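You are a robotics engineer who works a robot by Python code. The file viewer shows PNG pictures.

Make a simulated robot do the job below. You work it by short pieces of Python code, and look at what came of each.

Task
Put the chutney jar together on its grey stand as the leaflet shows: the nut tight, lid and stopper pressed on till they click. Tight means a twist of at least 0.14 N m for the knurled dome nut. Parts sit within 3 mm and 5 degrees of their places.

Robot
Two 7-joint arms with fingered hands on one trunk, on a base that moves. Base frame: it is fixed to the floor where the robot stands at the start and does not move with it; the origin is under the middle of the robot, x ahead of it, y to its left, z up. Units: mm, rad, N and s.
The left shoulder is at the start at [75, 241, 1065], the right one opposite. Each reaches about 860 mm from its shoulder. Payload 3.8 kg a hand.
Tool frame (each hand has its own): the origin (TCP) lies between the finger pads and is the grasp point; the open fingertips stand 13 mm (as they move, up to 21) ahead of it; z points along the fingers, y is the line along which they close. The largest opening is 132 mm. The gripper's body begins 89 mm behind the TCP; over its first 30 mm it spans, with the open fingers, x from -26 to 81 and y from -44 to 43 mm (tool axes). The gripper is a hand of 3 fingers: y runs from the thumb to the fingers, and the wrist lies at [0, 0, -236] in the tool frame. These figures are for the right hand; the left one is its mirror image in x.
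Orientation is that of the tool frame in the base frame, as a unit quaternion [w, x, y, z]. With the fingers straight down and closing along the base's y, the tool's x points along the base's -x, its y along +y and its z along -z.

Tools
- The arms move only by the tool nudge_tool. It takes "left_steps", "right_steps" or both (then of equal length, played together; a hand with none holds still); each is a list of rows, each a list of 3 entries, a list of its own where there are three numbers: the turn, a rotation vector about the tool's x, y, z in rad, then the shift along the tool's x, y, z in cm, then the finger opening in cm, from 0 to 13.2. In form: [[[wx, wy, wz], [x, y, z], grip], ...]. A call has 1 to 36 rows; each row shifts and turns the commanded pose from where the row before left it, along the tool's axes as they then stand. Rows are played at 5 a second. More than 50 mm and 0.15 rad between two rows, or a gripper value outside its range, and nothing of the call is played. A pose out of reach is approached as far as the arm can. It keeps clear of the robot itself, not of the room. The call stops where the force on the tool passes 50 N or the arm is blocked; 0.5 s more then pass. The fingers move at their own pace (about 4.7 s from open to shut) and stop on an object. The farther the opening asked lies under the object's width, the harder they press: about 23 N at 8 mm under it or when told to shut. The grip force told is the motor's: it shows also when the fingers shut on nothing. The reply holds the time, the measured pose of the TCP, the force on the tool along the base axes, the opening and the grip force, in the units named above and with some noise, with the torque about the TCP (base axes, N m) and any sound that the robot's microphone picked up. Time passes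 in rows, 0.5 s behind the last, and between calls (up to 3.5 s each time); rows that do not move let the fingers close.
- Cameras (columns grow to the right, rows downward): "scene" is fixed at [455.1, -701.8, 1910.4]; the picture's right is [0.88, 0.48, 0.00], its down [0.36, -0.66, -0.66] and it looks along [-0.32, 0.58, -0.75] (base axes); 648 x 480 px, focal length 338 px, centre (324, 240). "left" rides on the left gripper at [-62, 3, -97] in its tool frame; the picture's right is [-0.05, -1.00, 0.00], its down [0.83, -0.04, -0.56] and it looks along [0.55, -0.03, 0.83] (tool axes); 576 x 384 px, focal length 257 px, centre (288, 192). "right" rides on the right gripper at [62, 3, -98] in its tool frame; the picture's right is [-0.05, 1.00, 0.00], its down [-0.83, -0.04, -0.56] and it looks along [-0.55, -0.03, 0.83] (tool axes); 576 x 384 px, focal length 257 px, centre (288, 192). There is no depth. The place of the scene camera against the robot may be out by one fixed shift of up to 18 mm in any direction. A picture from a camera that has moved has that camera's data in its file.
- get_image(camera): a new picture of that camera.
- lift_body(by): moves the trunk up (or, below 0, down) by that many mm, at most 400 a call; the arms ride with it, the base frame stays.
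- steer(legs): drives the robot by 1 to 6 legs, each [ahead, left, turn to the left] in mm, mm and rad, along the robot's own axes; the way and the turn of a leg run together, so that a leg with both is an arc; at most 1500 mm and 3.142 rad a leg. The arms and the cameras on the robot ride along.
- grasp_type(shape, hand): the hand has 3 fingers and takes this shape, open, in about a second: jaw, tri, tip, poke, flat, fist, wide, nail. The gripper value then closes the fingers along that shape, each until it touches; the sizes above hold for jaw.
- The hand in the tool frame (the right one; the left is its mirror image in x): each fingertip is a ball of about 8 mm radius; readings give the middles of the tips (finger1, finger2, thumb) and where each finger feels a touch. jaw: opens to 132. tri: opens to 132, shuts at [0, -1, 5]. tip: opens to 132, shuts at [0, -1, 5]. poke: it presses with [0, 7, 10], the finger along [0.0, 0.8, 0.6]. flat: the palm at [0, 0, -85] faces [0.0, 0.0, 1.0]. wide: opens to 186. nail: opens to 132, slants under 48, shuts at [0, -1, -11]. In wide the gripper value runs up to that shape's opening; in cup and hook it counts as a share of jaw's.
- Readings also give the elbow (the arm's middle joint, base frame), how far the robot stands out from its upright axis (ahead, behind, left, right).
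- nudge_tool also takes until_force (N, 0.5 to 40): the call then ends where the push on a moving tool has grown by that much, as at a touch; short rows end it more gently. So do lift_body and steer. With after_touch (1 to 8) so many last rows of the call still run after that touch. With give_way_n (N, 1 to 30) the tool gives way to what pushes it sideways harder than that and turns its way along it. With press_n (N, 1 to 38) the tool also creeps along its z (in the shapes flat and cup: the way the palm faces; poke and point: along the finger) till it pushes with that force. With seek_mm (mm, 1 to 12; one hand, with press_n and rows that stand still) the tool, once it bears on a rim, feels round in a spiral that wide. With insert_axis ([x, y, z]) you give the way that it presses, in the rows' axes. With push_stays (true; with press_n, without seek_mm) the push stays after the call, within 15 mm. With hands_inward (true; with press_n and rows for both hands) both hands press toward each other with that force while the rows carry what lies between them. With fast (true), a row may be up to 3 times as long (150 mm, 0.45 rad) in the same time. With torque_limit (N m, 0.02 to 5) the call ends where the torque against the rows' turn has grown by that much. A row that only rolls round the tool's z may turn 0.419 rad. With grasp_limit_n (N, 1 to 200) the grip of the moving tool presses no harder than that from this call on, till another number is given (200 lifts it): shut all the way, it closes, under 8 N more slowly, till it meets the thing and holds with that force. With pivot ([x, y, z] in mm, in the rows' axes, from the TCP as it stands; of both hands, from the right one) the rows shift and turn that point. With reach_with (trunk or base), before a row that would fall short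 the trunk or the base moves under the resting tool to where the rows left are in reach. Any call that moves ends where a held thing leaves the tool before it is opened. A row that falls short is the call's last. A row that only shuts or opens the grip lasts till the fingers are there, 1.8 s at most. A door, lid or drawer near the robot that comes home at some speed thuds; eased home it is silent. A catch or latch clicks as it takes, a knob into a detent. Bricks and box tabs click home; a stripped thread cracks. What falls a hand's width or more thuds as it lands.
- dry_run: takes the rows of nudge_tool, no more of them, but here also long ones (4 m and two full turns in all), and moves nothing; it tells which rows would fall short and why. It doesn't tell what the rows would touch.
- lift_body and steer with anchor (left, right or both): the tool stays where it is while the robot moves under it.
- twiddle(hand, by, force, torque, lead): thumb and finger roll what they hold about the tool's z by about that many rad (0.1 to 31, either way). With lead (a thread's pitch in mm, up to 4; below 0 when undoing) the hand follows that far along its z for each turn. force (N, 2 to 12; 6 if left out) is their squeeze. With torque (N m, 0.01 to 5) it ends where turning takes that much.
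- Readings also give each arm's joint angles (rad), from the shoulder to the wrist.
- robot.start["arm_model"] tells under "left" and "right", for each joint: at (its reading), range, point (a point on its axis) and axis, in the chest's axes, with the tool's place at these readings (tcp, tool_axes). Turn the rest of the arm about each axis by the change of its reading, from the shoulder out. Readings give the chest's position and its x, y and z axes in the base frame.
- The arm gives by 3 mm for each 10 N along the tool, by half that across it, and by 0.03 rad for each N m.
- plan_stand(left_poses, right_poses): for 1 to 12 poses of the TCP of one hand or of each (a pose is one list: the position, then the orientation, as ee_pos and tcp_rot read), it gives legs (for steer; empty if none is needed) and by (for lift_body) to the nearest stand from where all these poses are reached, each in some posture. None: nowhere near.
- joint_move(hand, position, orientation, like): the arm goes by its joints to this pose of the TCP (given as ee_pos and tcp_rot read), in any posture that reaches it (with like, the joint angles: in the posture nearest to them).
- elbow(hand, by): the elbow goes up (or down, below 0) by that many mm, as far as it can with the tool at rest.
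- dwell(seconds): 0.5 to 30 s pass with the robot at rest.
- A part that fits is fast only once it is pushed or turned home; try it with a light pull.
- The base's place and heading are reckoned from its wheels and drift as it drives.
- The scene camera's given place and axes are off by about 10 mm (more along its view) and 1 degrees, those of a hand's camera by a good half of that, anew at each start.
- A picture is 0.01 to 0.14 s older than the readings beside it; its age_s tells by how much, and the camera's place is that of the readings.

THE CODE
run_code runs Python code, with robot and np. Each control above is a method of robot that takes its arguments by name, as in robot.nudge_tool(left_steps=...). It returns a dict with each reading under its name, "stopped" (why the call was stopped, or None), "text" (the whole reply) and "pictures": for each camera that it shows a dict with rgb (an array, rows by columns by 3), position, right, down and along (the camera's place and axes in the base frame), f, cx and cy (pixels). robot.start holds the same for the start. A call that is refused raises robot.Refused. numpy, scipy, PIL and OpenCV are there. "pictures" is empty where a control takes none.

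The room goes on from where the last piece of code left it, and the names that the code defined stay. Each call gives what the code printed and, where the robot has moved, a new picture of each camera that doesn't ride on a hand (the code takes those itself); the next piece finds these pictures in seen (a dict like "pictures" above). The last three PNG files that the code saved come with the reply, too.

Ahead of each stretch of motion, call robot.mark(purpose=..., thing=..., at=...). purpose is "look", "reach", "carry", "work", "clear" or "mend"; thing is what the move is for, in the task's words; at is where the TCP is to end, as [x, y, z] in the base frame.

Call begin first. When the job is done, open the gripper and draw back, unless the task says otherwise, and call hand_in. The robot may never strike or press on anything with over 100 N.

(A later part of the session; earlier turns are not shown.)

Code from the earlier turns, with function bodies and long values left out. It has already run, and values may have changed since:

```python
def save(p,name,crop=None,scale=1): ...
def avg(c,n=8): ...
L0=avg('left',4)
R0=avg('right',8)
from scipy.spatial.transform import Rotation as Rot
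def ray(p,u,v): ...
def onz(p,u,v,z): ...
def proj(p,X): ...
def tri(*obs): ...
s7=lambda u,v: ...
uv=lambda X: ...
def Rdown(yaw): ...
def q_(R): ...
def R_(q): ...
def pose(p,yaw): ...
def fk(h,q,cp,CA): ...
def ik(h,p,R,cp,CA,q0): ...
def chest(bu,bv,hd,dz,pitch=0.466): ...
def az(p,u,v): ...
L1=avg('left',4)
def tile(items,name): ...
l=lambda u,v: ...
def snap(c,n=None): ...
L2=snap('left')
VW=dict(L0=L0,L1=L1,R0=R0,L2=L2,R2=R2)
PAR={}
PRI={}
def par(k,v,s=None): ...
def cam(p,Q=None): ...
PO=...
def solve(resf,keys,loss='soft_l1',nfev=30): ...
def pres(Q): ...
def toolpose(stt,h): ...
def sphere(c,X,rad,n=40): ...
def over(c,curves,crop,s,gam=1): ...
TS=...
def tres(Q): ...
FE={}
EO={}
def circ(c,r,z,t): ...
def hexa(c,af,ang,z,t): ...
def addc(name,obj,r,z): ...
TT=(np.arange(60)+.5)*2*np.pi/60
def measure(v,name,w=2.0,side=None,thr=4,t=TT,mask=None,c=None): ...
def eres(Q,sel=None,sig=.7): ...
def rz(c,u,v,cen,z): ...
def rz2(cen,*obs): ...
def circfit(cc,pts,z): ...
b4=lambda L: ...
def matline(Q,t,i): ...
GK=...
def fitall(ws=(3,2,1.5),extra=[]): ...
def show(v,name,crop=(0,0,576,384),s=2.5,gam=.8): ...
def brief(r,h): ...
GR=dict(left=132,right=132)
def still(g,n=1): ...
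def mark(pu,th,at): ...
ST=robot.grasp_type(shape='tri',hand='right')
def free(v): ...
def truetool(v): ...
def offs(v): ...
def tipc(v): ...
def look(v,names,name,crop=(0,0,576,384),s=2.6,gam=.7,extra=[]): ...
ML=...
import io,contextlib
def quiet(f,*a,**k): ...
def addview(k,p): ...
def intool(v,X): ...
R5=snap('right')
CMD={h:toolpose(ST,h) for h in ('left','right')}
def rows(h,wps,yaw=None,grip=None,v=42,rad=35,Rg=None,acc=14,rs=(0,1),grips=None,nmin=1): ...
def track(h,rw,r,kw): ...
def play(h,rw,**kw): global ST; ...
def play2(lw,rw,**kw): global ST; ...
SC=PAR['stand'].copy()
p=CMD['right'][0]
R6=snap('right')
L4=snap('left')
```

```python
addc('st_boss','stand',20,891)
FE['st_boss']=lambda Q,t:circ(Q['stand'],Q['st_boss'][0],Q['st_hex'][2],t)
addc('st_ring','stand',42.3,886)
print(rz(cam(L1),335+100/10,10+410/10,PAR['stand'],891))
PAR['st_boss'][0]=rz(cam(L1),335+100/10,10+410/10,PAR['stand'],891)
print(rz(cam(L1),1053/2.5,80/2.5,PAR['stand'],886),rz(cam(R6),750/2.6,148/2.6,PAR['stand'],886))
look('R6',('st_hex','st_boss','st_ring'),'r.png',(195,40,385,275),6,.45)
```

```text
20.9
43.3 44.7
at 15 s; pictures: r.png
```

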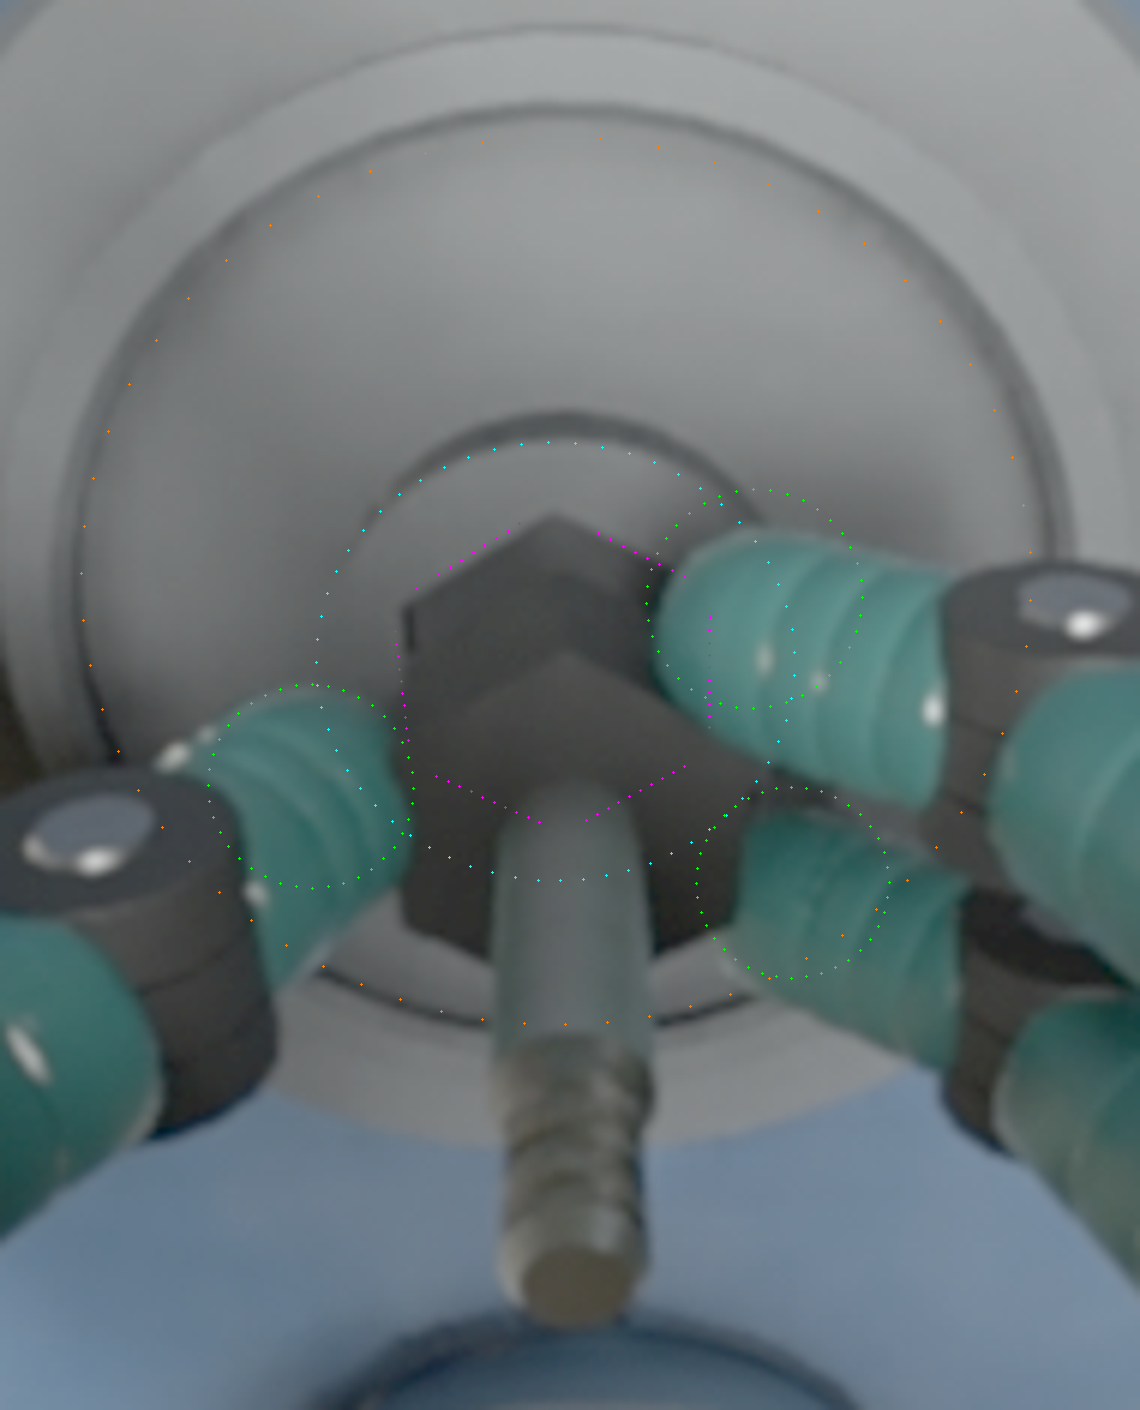

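```python
ML+=[('R6','st_boss','near'),('L1','st_boss','near'),('L2','st_boss','near'),('R2','st_boss','near'),('R6','b_rim','far'),('R6','st_rim',None),('R6','st_hex','near'),('R6','m_far',None)]
GK+=['st_boss']
quiet(fitall,(2,1.5))
for k in ['left','right','zm','stand','st_hex','st_boss','st_rim','bowl','b_rim']: print(k,PAR[k])
for v in ('R2','R3','R4','R6'): print(v,offs(v))
def body(Q,k,X): return Rot.from_rotvec(Q[k][3:]).apply(X)+Q[k][:3]
par('hs',[*PAR['stand'],897,0,0,.81],[10,10,10,.03,.03,.1])
FE['h_top']=lambda Q,t:body(Q,'hs',hexa([0,0],26.05,0,16.1,t)); FE['h_bot']=lambda Q,t:body(Q,'hs',hexa([0,0],26.05,0,0,t))
c6=cam(R6);c4=cam(L4)
near=np.radians(76.2+180)-.81; near=np.round((near-np.pi/6)/(np.pi/3))*np.pi/3+np.pi/6; cn=15.04*np.array([np.cos(near),np.sin(near),0])
def hp(Q): return np.r_[proj(c6,body(Q,'hs',[0,0,60]))-[291.2,254.5],proj(c6,body(Q,'hs',cn+[0,0,16.1]))-[289.7,148.6],proj(c6,body(Q,'hs',cn))-[288.7,135.2],(proj(c4,body(Q,'hs',[0,0,60]))-[150+368/8,200+722/8])*.7]/.4
solve(hp,['hs']);print(PAR['hs'],hp(PAR))
for w in (2,1.5):
    measure('R6','h_top',w,thr=1,mask=free('R6'));measure('R6','h_bot',w,'near',thr=1,mask=free('R6'))
    sd,_=solve(lambda Q:np.r_[hp(Q),eres(Q,lambda v,n:n[:2]=='h_',1)],['hs']);print(PAR['hs'],sd['hs'],hp(PAR))
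for k in [k for k in EO if k[1][:2]=='h_']: EO.pop(k)
look('R6',('st_hex','st_boss','h_top','h_bot'),'r.png',(235,100,345,220),9,.45)
```

```text
left [ 2.499  5.416  4.507 -0.003 -0.01   0.009]
right [-1.165  2.892  2.455 -0.007  0.001 -0.006]
zm [863.821]
stand [550.909 400.297]
st_hex [ 26.918   0.806 891.311]
st_boss [ 21.084 891.   ]
st_rim [ 64.917 880.091]
bowl [590.086 557.007]
b_rim [ 50.585 916.973]
R2 (array([-0.008, -0.391, -0.419]), array([-0.094,  0.019, -0.122]))
R3 (array([-0.521,  0.87 ,  0.674]), array([ 0.093, -0.05 ,  0.057]))
R4 (array([ 0.276,  0.134, -0.159]), array([ 0.011, -0.065,  0.062]))
R6 (array([ 0.062, -0.012, -0.444]), array([-0.02 ,  0.011,  0.041]))
[550.974 401.374 900.655   0.005  -0.027   0.745] [-0.012 -0.076 -0.463  0.769  0.441 -0.65  -0.378 -0.224]
[550.585 401.302 900.462   0.003  -0.019   0.763] [0.243 0.169 0.308 0.005 0.005 0.016] [ 0.048 -0.075 -0.518  0.084  0.89  -1.776 -0.032 -0.548]
[550.387 401.353 900.345   0.003  -0.015   0.777] [0.229 0.17  0.304 0.004 0.005 0.015] [ 0.121 -0.098 -0.858  0.032  0.871 -1.974  0.174 -0.753]
at 15 s; pictures: r.png
```

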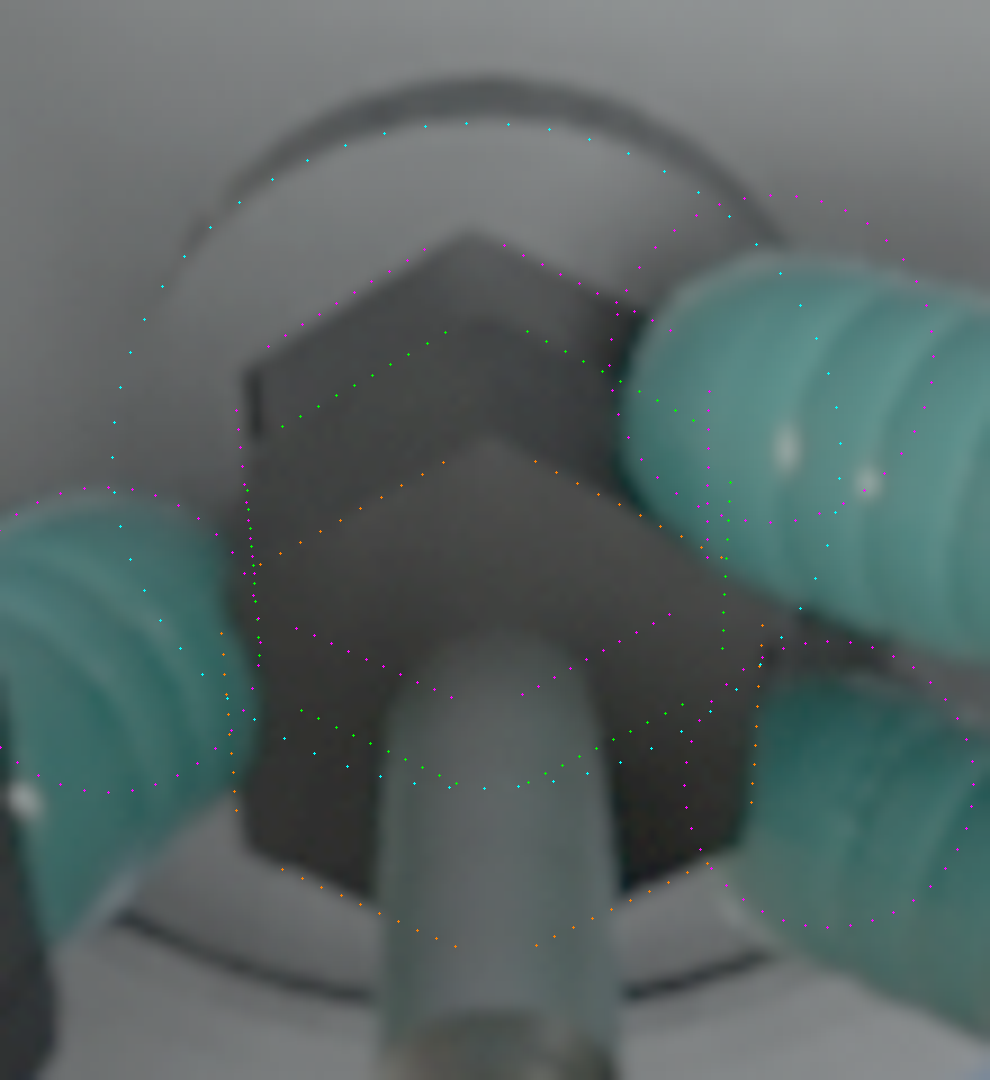

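```python
HE={}
for h,p in (('left',L0),('right',R0)):
    t,R=toolpose(robot.start,h);A=np.array([p['right'],p['down'],p['along']]).T
    HE[h]=(R.inv().apply(p['position']-t),R.inv()*Rot.from_matrix(A)); print(h,HE[h][0],HE[h][1].as_matrix())
def pictool(p):
    A=Rot.from_matrix(np.array([p['right'],p['down'],p['along']]).T); R=A*HE[p['cam']][1].inv(); return p['position']-R.apply(HE[p['cam']][0]),R
eul=lambda R:(R*Rdown(0).inv()).as_euler('zyx',degrees=True).round(2)
for k,p in VW.items(): print(k,pictool(p)[0],eul(pictool(p)[1]),toolpose(p['st'],p['cam'])[0],eul(toolpose(p['st'],p['cam'])[1]))
for i in range(4):
    r=robot.get_image(camera='right');p=r['pictures']['right'];print(p['position'],p['along'],r.keys())
print(CMD['right'][0])
```

```text
left [-63.9     2.467 -97.268] [[-0.05   0.831  0.554]
 [-0.999 -0.041 -0.029]
 [-0.001 -0.555  0.832]]
right [ 61.689   4.123 -98.677] [[-0.053 -0.828 -0.558]
 [ 0.999 -0.044 -0.03 ]
 [ 0.001 -0.558  0.83 ]]
L0 [ 383.4  473.2 1071.1] [ 0.11 -0.11  0.11] [ 383.4  473.2 1071.1] [ 0.11 -0.11  0.11]
L1 [ 500.639  342.106 1039.654] [109.22  -0.05  -0.1 ] [ 501.4  343.2 1039.8] [109.22   0.07  -0.09]
R0 [429.8  87.  986.8] [ 0.11  0.11 -0.  ] [429.8  87.  986.8] [ 0.11  0.11 -0.  ]
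L2 [ 455.245  599.988 1040.589] [140.65  -0.04  -0.18] [ 455.1  601.5 1038.4] [140.48  -0.07  -0.15]
R2 [528.022 345.653 987.096] [31.62  0.22 -0.04] [528.2 346.  987.4] [31.58  0.03  0.11]
R3 [575.419 222.207 954.102] [32.03  0.15  0.05] [574.9 224.9 955.5] [32.05 -0.05  0.25]
R4 [574.944 219.358 880.007] [42.03  0.14 -0.45] [575.7 220.7 881.1] [41.94 -0.02 -0.36]
R5 [575.533 222.046 877.897] [42.16  0.09 -0.52] [575.5 223.6 880.8] [41.94 -0.02 -0.36]
R6 [549.948 399.13  915.997] [76.36  0.   -0.32] [550.4 398.9 914.1] [76.35 -0.07 -0.09]
[ 531.4  340.7 1015. ] [ 0.161  0.53  -0.833] dict_keys(['stopped', 'text', 'taken', 'pictures'])
[ 531.4  340.7 1015. ] [ 0.161  0.53  -0.833] dict_keys(['stopped', 'text', 'taken', 'pictures'])
[ 531.4  340.7 1015. ] [ 0.161  0.53  -0.833] dict_keys(['stopped', 'text', 'taken', 'pictures'])
[ 531.4  340.7 1015. ] [ 0.161  0.53  -0.833] dict_keys(['stopped', 'text', 'taken', 'pictures'])
[550.4 398.9 914.1]
at 15 s; pictures: none, as the robot has not moved
```

```python
HE['left']=(np.array([-62.,3,-97.3]),HE['left'][1]);HE['right']=(np.array([62.,3,-97.7]),HE['right'][1])
for h in HE:
    HE[h]=(HE[h][0],Rot.concatenate([toolpose(p['st'],h)[1].inv()*Rot.from_matrix(np.array([p['right'],p['down'],p['along']]).T) for p in VW.values() if p['cam']==h]).mean())
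def prep(p,cmd=None):
    if 'tool' in p: return p
    h=p['cam'];L=[pictool(p),toolpose(p['st'],h)]+([cmd] if cmd else [])
    t=np.mean([a for a,b in L],0);R=Rot.concatenate([b for a,b in L]).mean();p['raw']=L;p['tool']=(t,R)
    A=(R*HE[h][1]).as_matrix();p.update(position=t+R.apply(HE[h][0]),right=A[:,0],down=A[:,1],along=A[:,2]);return p
for p in VW.values(): prep(p)
for k in ('position','right','down','along','tool'): L4[k]=L2[k]
def snap(c,name=None,n=None):
    p=avg(c,n or (4 if c=='left' else 8)); p['st']=ST; p['cam']=c; prep(p,CMD[c])
    if name: addview(name,p)
    return p
def resnap(v):
    p=dict(VW[v]);p['rgb']=avg(p['cam'],6)['rgb'];p.pop('sm',None);p.pop('mask',None);return p
def tres(Q):
    o=[]
    for h,k in (('left','L2'),('right','R2')):
        p=dict(VW[k]);p['name']='x';c=cam(p,Q);t,R=p['tool']
        for x,px in TS[h]:
            X=t+R.apply(x)-c['position']
            for u,v in px: o.append((np.linalg.norm(np.cross(X,ray(c,60+u/3.4,100+v/3.4)))-Q['tipr'][0])/1.0)
    return np.array(o)
def truetool(v):
    p=VW[v];t,R=p['tool']
    q=dict(p);q['name']='x';c0=cam(q);c1=cam(p)
    A0=np.array([c0['right'],c0['down'],c0['along']]).T;A1=np.array([c1['right'],c1['down'],c1['along']]).T
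    D=Rot.from_matrix(A1@np.linalg.inv(A0))
    return c1['position']+D.apply(t-c0['position']),D*R
def offs(v):
    t,R=truetool(v);t0,R0_=VW[v]['tool']; return t-t0,np.degrees((R*R0_.inv()).as_rotvec())
def track(h,rw,r,kw):
    p,R=CMD[h]
    for w,d,g in rw: p=p+R.apply(np.array(d)*10.);R=R*Rot.from_rotvec(w)
    pm,Rm=toolpose(r,h); k=np.array([.25,.25,.25])
    if r['stopped'] or 'press_n' in kw: k[2]=1
    if 'seek_mm' in kw or 'give_way_n' in kw or np.linalg.norm((pm-p)[:2])>4 or (abs(pm-p)[2]>4 and k[2]<1): k[:]=1
    CMD[h]=(p+k*(pm-p),R*Rot.from_rotvec((1 if (R.inv()*Rm).magnitude()>.015 else .3)*(R.inv()*Rm).as_rotvec())); GR[h]=rw[-1][2]*10
quiet(fitall,(3.5,2,1.5))
for k in ['left','right','odo','tipr']+GK: print(k,PAR[k])
for v in VW: print(v,offs(v))
c6=cam(R6);c4=cam(L4)
for w in (2,1.5):
    measure('R6','h_top',w,thr=1,mask=free('R6'));measure('R6','h_bot',w,'near',thr=1,mask=free('R6'))
    sd,_=solve(lambda Q:np.r_[hp(Q),eres(Q,lambda v,n:n[:2]=='h_',1)],['hs']);print(PAR['hs'],sd['hs'],hp(PAR))
for k in [k for k in EO if k[1][:2]=='h_']: EO.pop(k)
print(truetool('R6')[0],intool('R6',PAR['hs'][:3]))
look('R4',('sp_hex','sp_bot'),'r.png',(200,110,380,290),6,.5)
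```

```text
left [ 1.914  5.75   2.845 -0.002 -0.009  0.008]
right [-0.649  3.728  1.405 -0.006  0.002 -0.006]
odo [-2.417 -0.81   0.324  0.     0.     0.003]
tipr [7.785]
zm [864.263]
stand [550.656 400.695]
st_rim [ 64.56  880.709]
st_hex [ 27.158   0.807 891.51 ]
yel [672.026 450.442]
y_rim [ 27.311 866.307]
red [687.585 280.413]
r_rim [ 12.939 868.941]
grn [620.574 253.827]
g_rim [ 19.416 882.77 ]
spin [575.137 223.876]
sp_hex [ 26.027   0.213 880.441]
bowl [589.936 557.308]
b_rim [ 50.722 917.405]
lid [448.775 680.673]
l_rim [ 57.484 872.235]
pink [658.01   60.415]
p_rim [ 53.627 901.231]
mat [  0.285 530.758 811.132]
st_boss [ 21.298 891.   ]
L0 (array([-0.269,  0.27 ,  0.02 ]), array([ 0.024,  0.029, -0.018]))
L1 (array([-0.119,  0.176,  0.397]), array([ 0.013,  0.044, -0.005]))
R0 (array([ 0.29 , -0.33 , -0.226]), array([ 0.043, -0.026, -0.033]))
L2 (array([ 0.287, -0.347,  0.183]), array([-0.015, -0.033, -0.002]))
R2 (array([-0.01 , -0.176, -0.857]), array([-0.08, -0.05, -0.09]))
R3 (array([-0.086,  0.197,  0.065]), array([ 0.037, -0.032,  0.008]))
R4 (array([-0.092,  0.118, -0.633]), array([ 0.032, -0.064,  0.08 ]))
R5 (array([0., 0., 0.]), array([ 0., -0.,  0.]))
R6 (array([ 0.069, -0.061,  1.233]), array([-0.145,  0.072,  0.032]))
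[550.553 401.092 901.098  -0.005  -0.009   0.774] [0.233 0.173 0.308 0.005 0.005 0.015] [ 0.245 -0.409 -0.81   0.631  0.797 -1.796  0.303  0.627]
[550.486 401.061 901.187  -0.004  -0.008   0.777] [0.232 0.171 0.311 0.005 0.005 0.015] [ 0.262 -0.282 -0.839  0.532  0.848 -1.877  0.159  0.774]
[549.788 399.39  916.869] [-1.858 -0.274 15.674]
at 15 s; pictures: r.png
```

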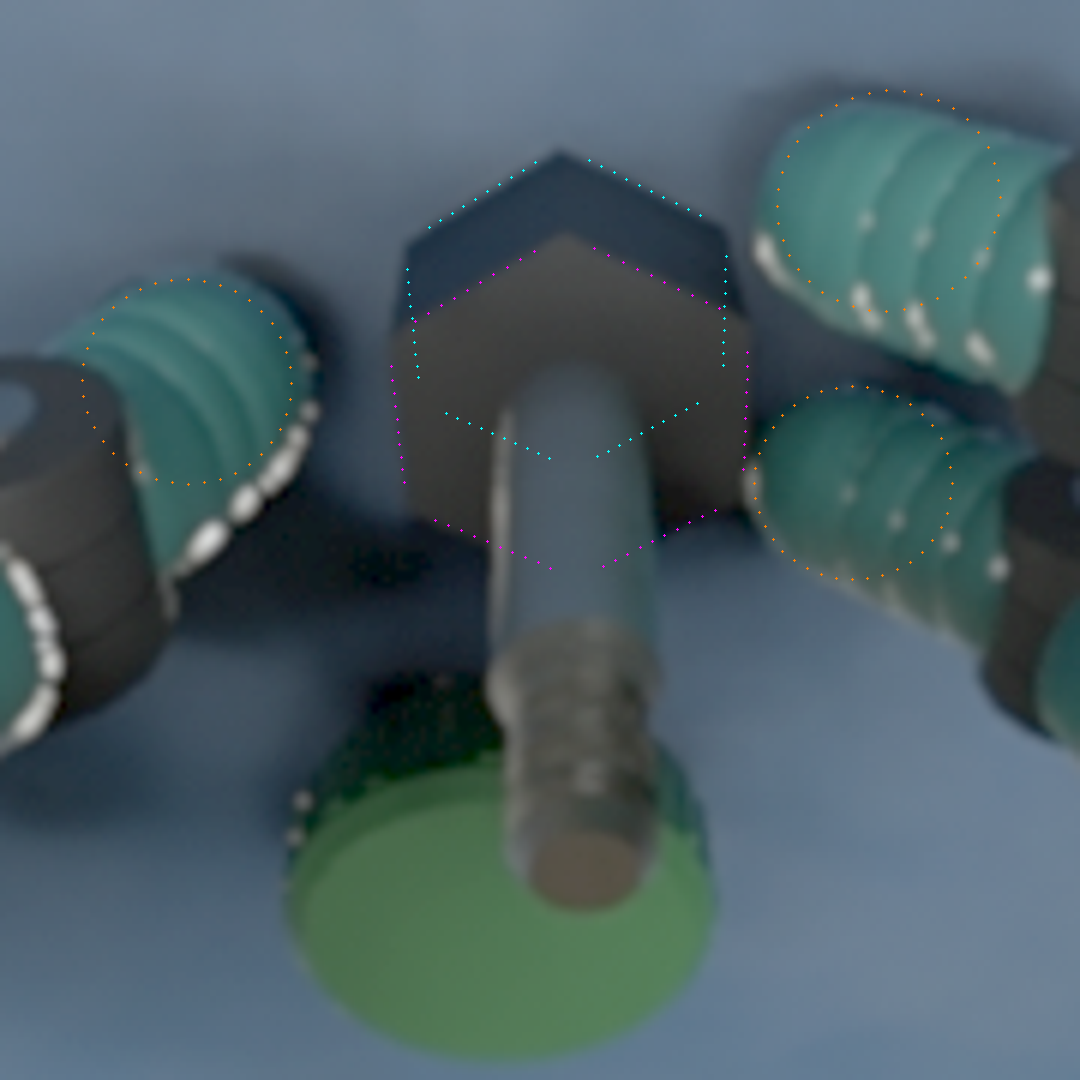

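```python
CMD['right']=truetool('R6'); t,R=CMD['right']
rw=rows('right',[t+[.25,-.55,-4],t+[.25,-.55,-11.8]],Rg=Rot.from_euler('z',.02)*R,v=3,acc=3,rad=1,rs=(0,.4))
r=play('right',rw,until_force=3)
R7=snap('right','R7');L5=resnap('L2')
def locate(v,items,ws=(3,2,1.5)):
    for w in ws:
        for n,s_ in items: measure(v,n,w,s_,mask=free(v))
        ns=[n for n,_ in items]
        sd,_=solve(lambda Q:eres(Q,lambda a,n:a==v and n in ns,.7),['v'+v])
    t,R=truetool(v);print(v,'tool',t,eul(R),'off',offs(v),'sd',sd['v'+v][:3],{n:len(EO[v,n][0]) for n in ns})
locate('R7',[('st_boss','near'),('b_rim','far'),('st_rim',None),('m_far',None)])
look('R7',('st_hex','st_boss'),'r.png',(215,90,365,270),6,.45)
save(over(cam(L5),[FE['st_hex'](PAR,TT)],(150,200,270,320),8,.6),'l.png')
```

```text
t 16.8 right [551.2 399.5 905.6] yaw/tilt [77.25 -0.07 -0.09] F [0.0, -0.5, -0.6] T [-0.01, -0.02, 0.02] w 21.0 gf 7.1 tips [[12.4, 15.0, 5.8], [-12.4, 18.7, 5.8], [-0.4, -18.9, 3.6]] stopped: stopped in row 5 (right hand): the force on the tool changed by as much as was asked; the commanded pose now lies on the row's line, as far along as the tool got
    {'right_touch': [[5.4, 11.8, 4.4], [-9.6, 13.8, 5.3], [0.5, -12.4, 4.8]], "right joints allow a turn about the tool's z of": [4.014, -1.92], 'stopped in row 5 (right hand)': "the force on the tool changed by as much as was asked; the commanded pose now lies on the row's line, as far along as the tool got"}
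R7 tool [549.991 398.525 906.193] [77.38  0.04 -0.18] off (array([-0.907, -0.57 ,  0.686]), array([-0.033,  0.045,  0.034])) sd [0.214 0.205 0.11 ] {'st_boss': 13, 'b_rim': 8, 'st_rim': 41, 'm_far': 11}
at 17 s; pictures: scene, r.png, l.png
```

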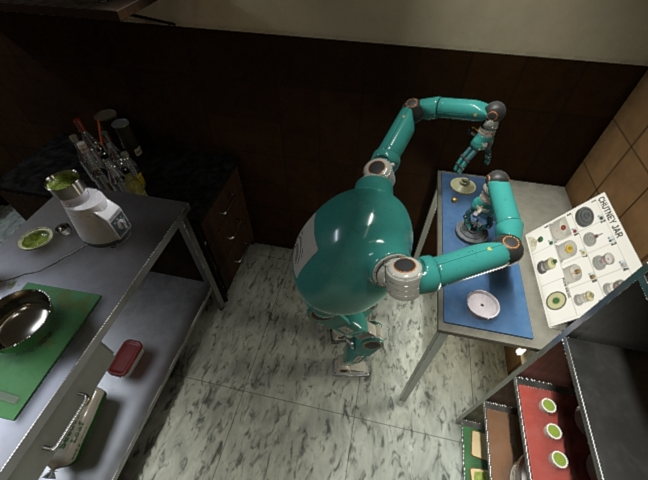

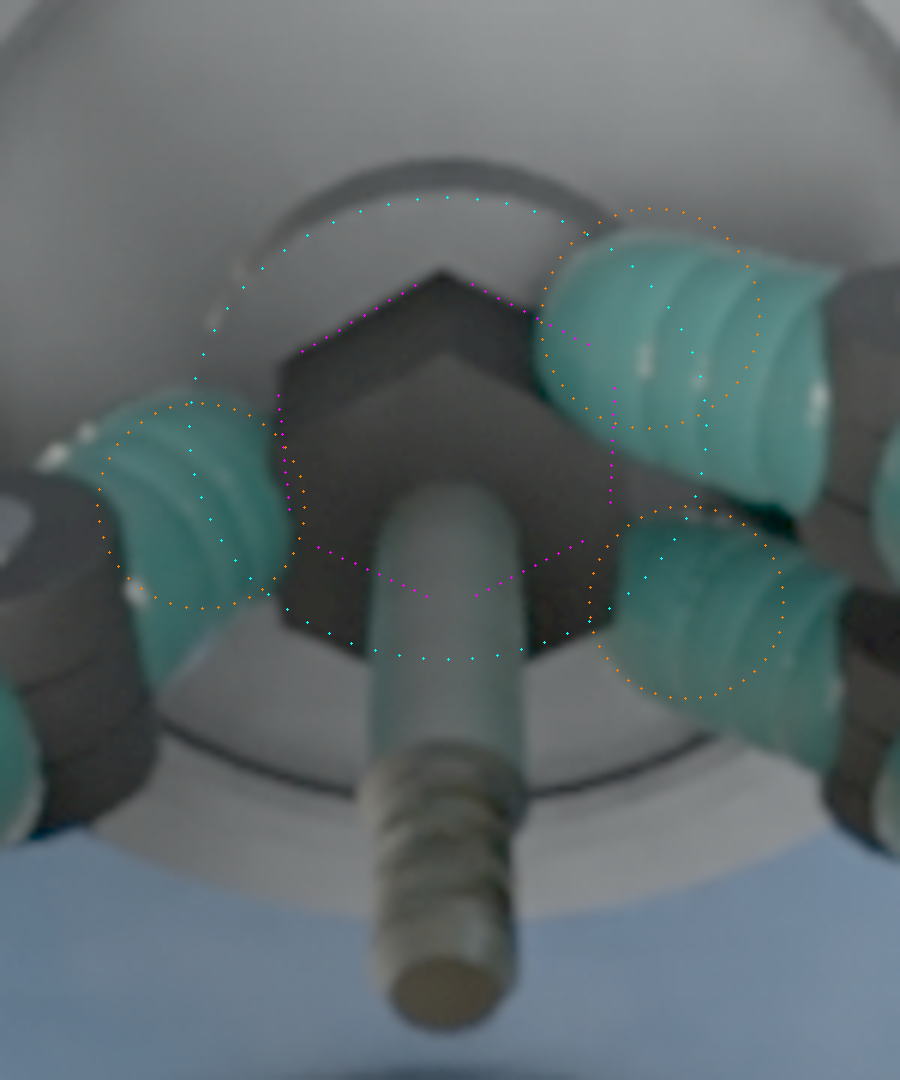

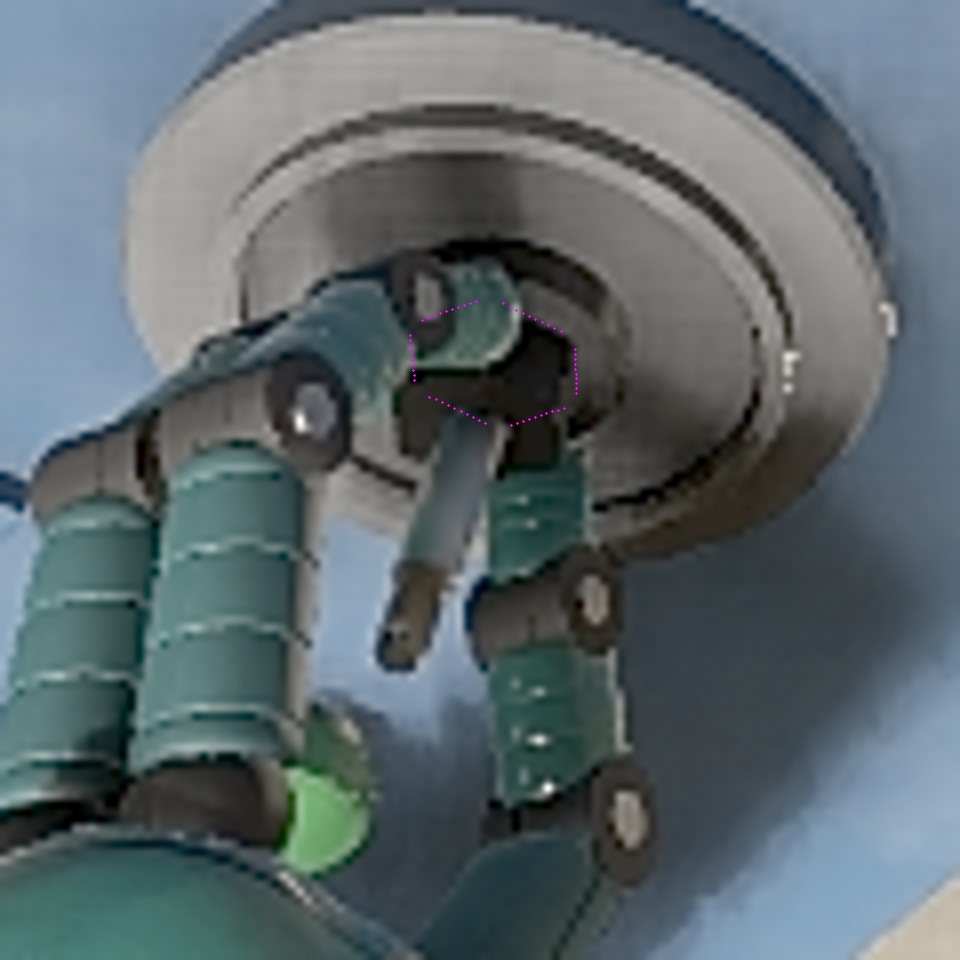

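```python
mark('clear','spindle',CMD['right'][0])
r=play('right',still(34))
R8=snap('right','R8');L5=resnap('L2')
save(over(cam(R8),[],(215,90,365,270),6,.45),'r.png')
save(over(cam(L5),[FE['st_hex'](PAR,TT),np.array([[*PAR['stand'],z] for z in (941.5,951.5)])],(150,200,270,320),8,.6),'l.png')
```

```text
t 18.0 right [551.1 399.7 905.9] yaw/tilt [77.25 -0.07 -0.09] F [0.3, 0.3, 0.2] T [0.01, -0.01, -0.01] w 34.2 gf 0.1 tips [[12.3, 24.0, 5.2], [-11.6, 24.6, 4.7], [1.1, -26.0, 4.5]] stopped: None
    {'left_mean force': [-0.06, 0.16, -0.07], 'right_mean force': [0.18, -0.04, -0.01], "right joints allow a turn about the tool's z of": [4.014, -1.92]}
at 18 s; pictures: scene, r.png, l.png
```

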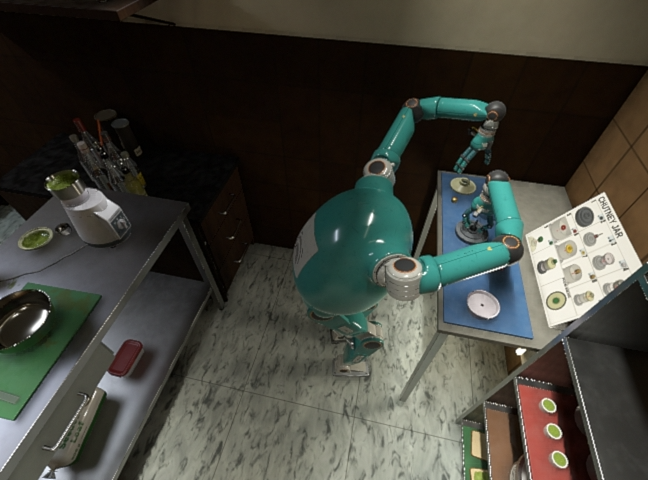

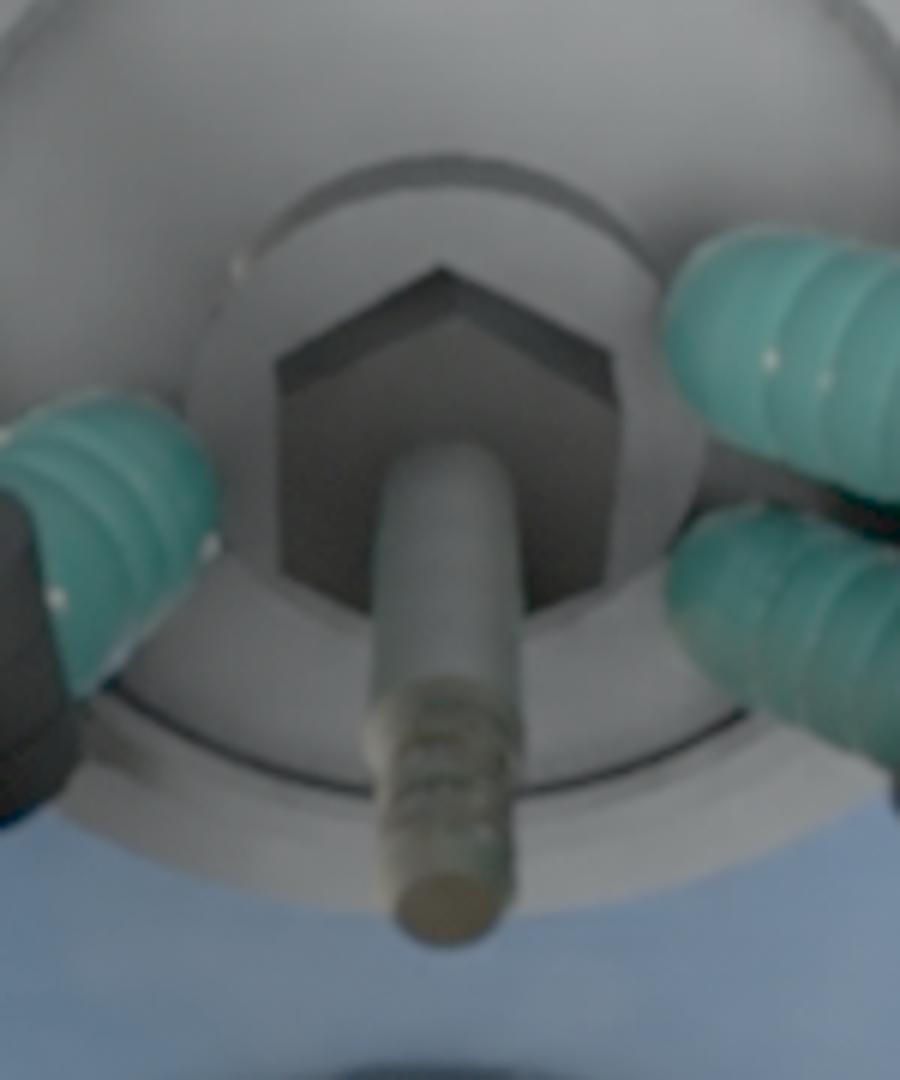

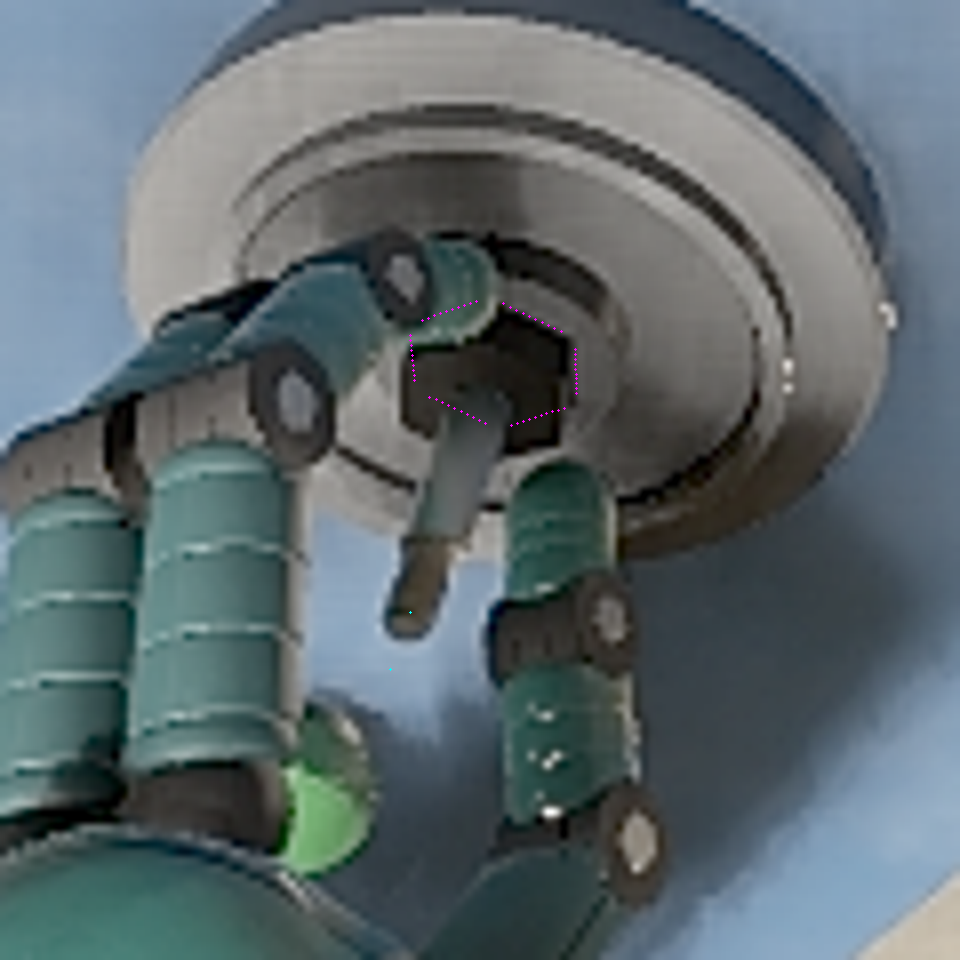

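```python
TIP=tri((cam(R8),215+447/6,90+910/6),(cam(L5),150+408/8,200+624/8));print(TIP)
CMD['right']=truetool('R7');p=CMD['right'][0];PK=PAR['pink'].copy()
tg=np.r_[PK,899.5]
mark('reach','jar base',tg)
rw=rows('right',[[p[0],p[1],985],[*PK,955],tg],yaw=77,grip=128,v=34,acc=9,rad=28);print(len(rw))
d=robot.dry_run(right_steps=rw)['text'];print(d)
assert 'every row is in reach' in d
r=play('right',rw);print(uv(np.array(r['right_elbow'])),r['right_joint angles'])
R9=snap('right','R9');L6=resnap('L2')
look('R9',('p_rim','r_rim','g_rim','st_rim','y_rim'),'r.png')
save(over(cam(L6),[FE['st_hex'](PAR,TT),np.array([[*PAR['stand'],z] for z in (943.5,)])],(120,190,280,380),6,.6),'l.png')
```

```text
(array([551.188, 401.132, 943.931]), [array([ 1.3, -1. ]), array([0.3, 0.3])])
18
every row is in reach
right fingertips at the last pose, as now bent (base frame): [[633.0, 55.0, 893.0], [637.0, 78.0, 893.0], [684.0, 55.0, 894.0]]
t 21.9 right [658.5  61.4 898.2] yaw/tilt [76.77 -0.18  0.14] F [-0.8, 0.5, 0.1] T [0.01, 0.03, 0.01] w 128.0 gf 0.1 tips [[11.5, 72.6, 5.1], [-12.5, 71.7, 5.8], [0.2, -73.0, 3.9]] stopped: None
    {"right joints allow a turn about the tool's z of": [4.014, -1.92]}
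[ 610. -413. 1119.] [1.709, 1.457, -0.998, 2.288, 1.751, -1.609, -1.105]
at 22 s; pictures: scene, r.png, l.png
```

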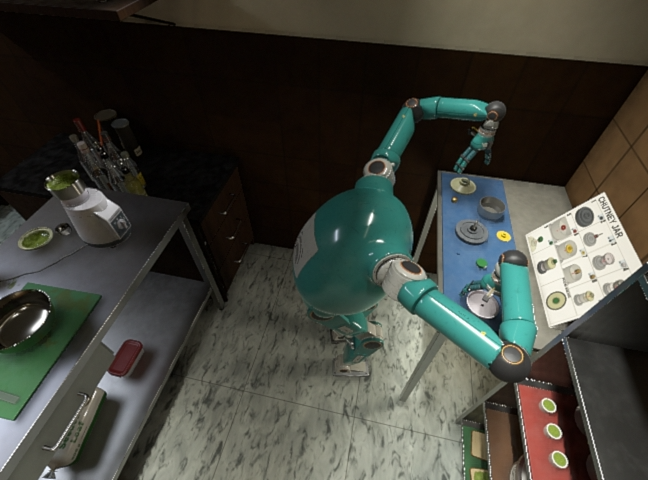

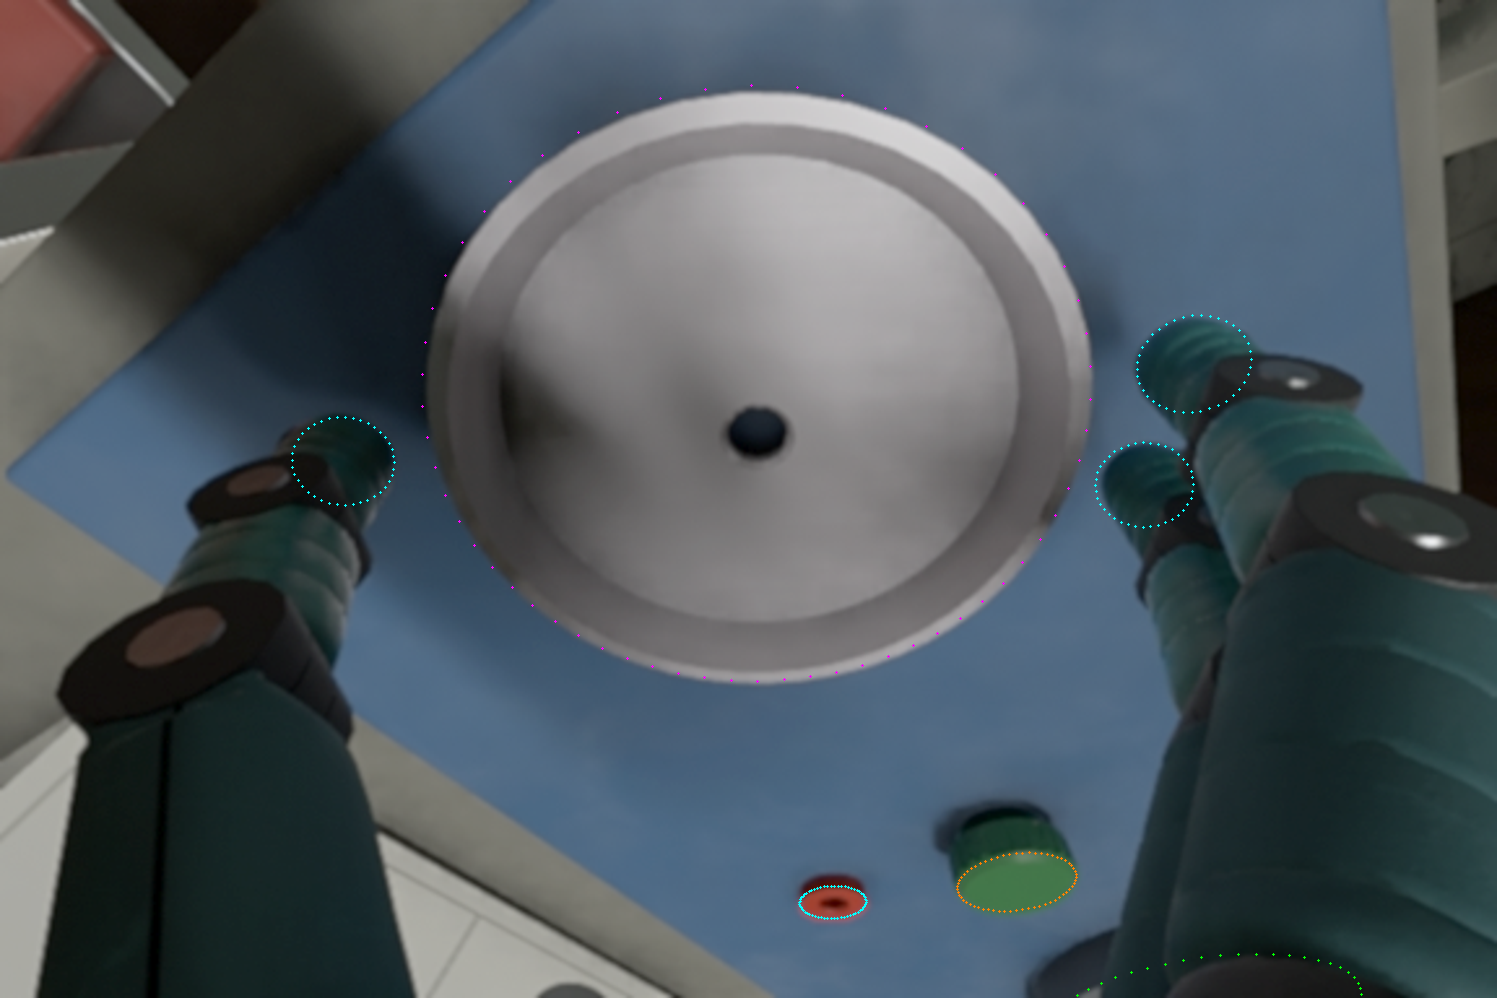

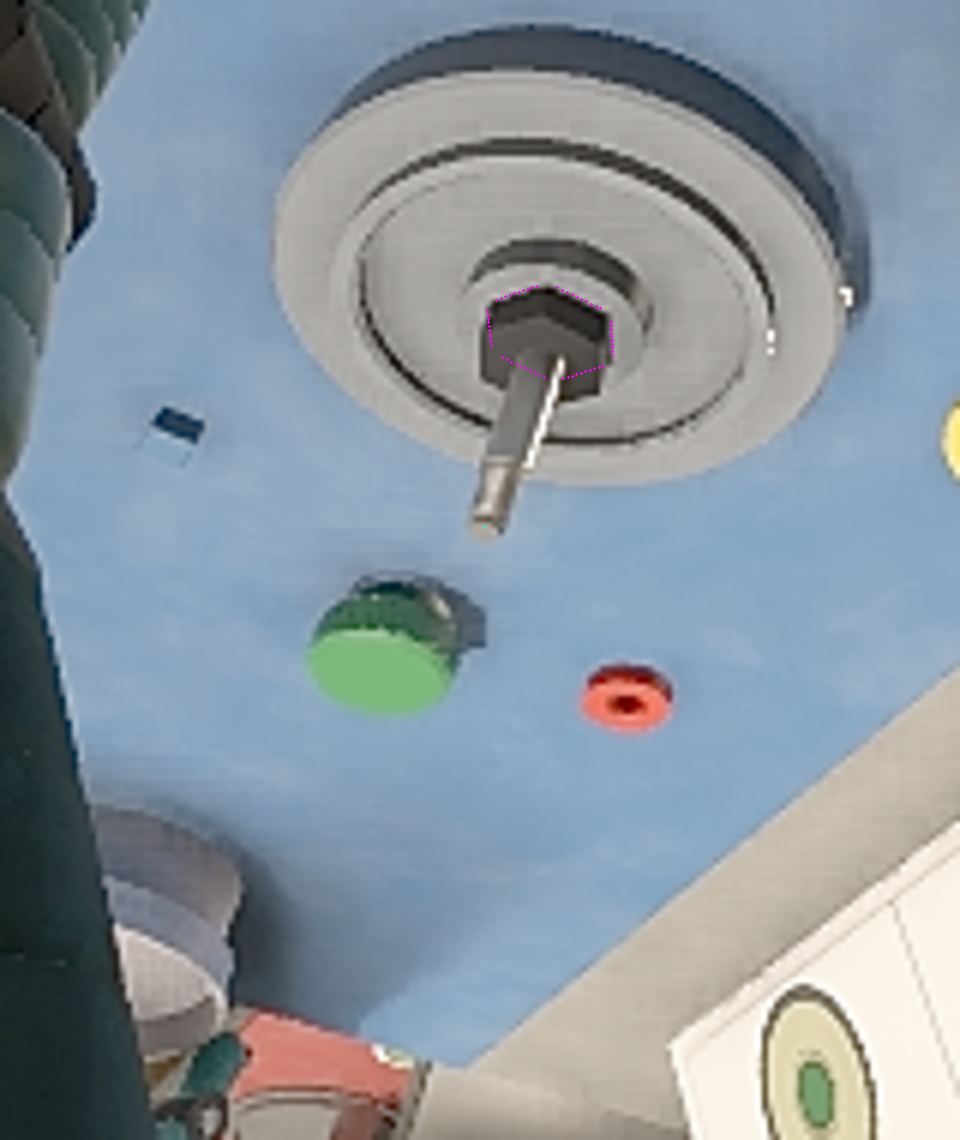

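```python
for k in [k for k in EO if k[0]=='R7']: EO.pop(k)
for k in ('R5','R7','R8'): VW.pop(k)
ML=[m for m in ML if not(m[1]=='st_rim' and m[0] in('R6','L1','R2'))]+[('R6','st_rim','far'),('R2','st_rim','far'),('L1','st_rim','far')]
ML+=[('R9','p_rim',None),('R9','r_rim',None),('R9','g_rim','far'),('R9','m_far',None),('R9','st_bot','near')]
PO['matfr']['R9']=(8/2.6,473/2.6)
quiet(fitall,(3.5,2,1.5))
c9=cam(R9)
print(PAR['pink'],PAR['p_rim'],PAR['pphole'],PAR['right'],PAR['left'],PAR['stand'],PAR['zm'])
f26=lambda c,L:[(c,u/2.6,v/2.6) for u,v in L]
a=rz2(PAR['pink'],*f26(c9,[(760,123),(1071,390),(760,672),(451,390)]));print(a);addc('p_in','pink',*a[0])
a=rz2(PAR['pink'],*f26(c9,[(760,154),(1019,390),(760,622),(499,390)]));print(a);addc('p_fl','pink',*a[0])
a=rz2(PAR['pink'],*f26(c9,[(757,406),(787,432),(757,459),(727,432)]));print(a);addc('p_hole','pink',*a[0])
print('band',rz2(PAR['pink'],(cam(R0),220+450/8,240+218/8),(cam(R0),220+165/8,240+325/8),(cam(R0),220+735/8,240+345/8)))
print(intool('R9',np.r_[PAR['pink'],PAR['p_rim'][1]]),truetool('R9')[0],offs('R9'))
save(over(cam(R0),[circ(PAR['pink'],53.6,z,TT) for z in (901,891)]+[circ(PAR['pink'],r_,864,TT) for r_ in (43,)],(220,240,340,340),9,.45),'a.png')
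```

```text
[657.71   60.752] [ 53.518 901.204] [657.87   60.964 890.006] [-0.665  3.706  1.358 -0.006  0.002 -0.006] [ 1.916  5.798  2.942 -0.002 -0.009  0.008] [550.611 400.795] [864.415]
(array([ 50.2, 901. ]), array([ 0.1,  0.2,  0. , -0.3]))
(array([ 45.6, 891.1]), array([ 0. ,  0. ,  0. , -0.1]))
(array([  5.5, 889.3]), array([-0. , -0.2,  0. ,  0.2]))
band (array([ 48.4, 887.8]), array([ 0. ,  0.4, -0.4]))
[-0.035  0.799 -3.09 ] [658.485  60.538 898.115] (array([ 0.064, -0.395, -0.091]), array([-0.056,  0.015,  0.008]))
at 22 s; pictures: a.png
```

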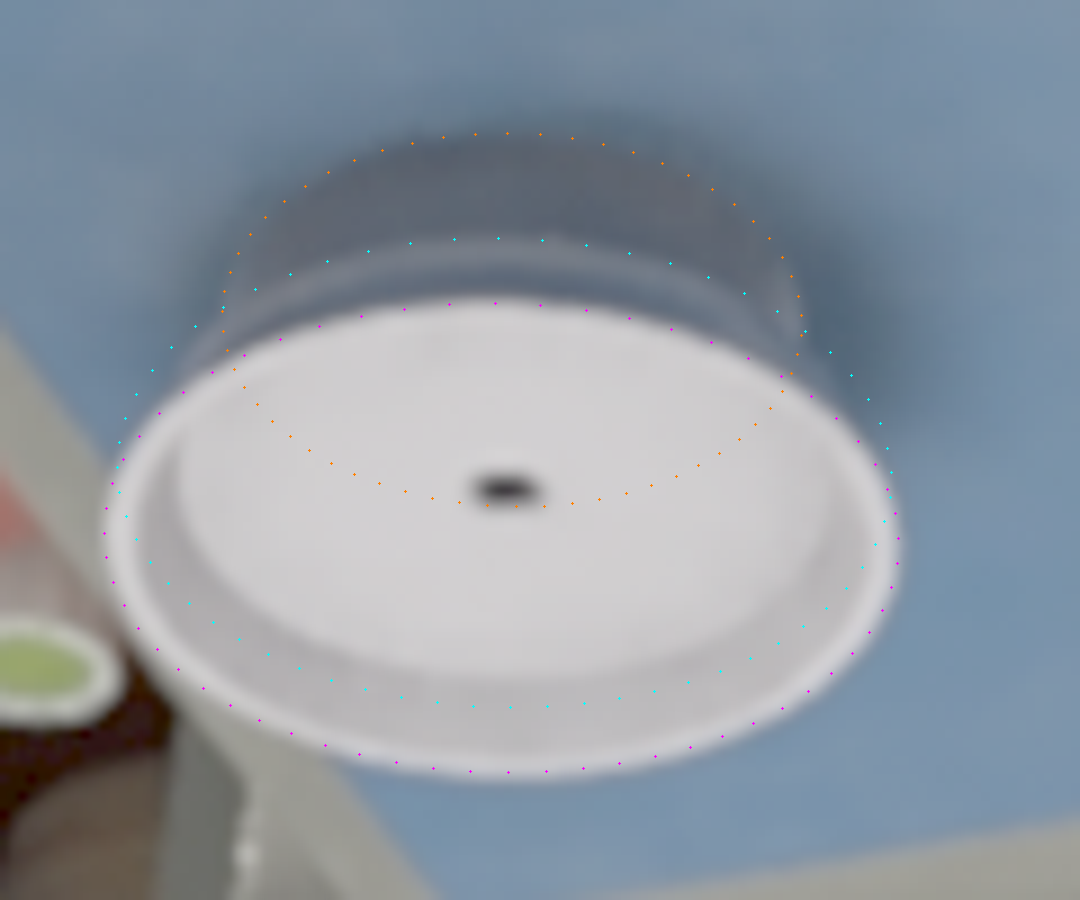

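```python
CMD['right']=truetool('R9')
r=play('right',[[[0,0,0],[0,.08,-.15],8.8]]+still(88,3),grasp_limit_n=10)
R10=snap('right','R10')
look('R10',('p_rim','p_in','p_fl','p_hole'),'r.png')
```

```text
t 23.2 right [657.   61.1 898.8] yaw/tilt [76.68 -0.2   0.3 ] F [0.3, -0.6, 0.8] T [-0.03, -0.02, 0.04] w 98.6 gf 9.7 tips [[12.1, 54.4, 6.0], [-12.2, 54.4, 5.8], [-0.2, -61.0, 4.8]] stopped: None
    {'left_mean force': [-0.15, 0.22, 0.03], 'right_mean force': [-0.29, -0.05, 0.33], 'right_touch': [[10.9, 49.2, 2.6], [-10.2, 49.4, 1.8], [0.2, -53.9, 0.0]], "right joints allow a turn about the tool's z of": [4.014, -1.92]}
at 23 s; pictures: scene, r.png
```

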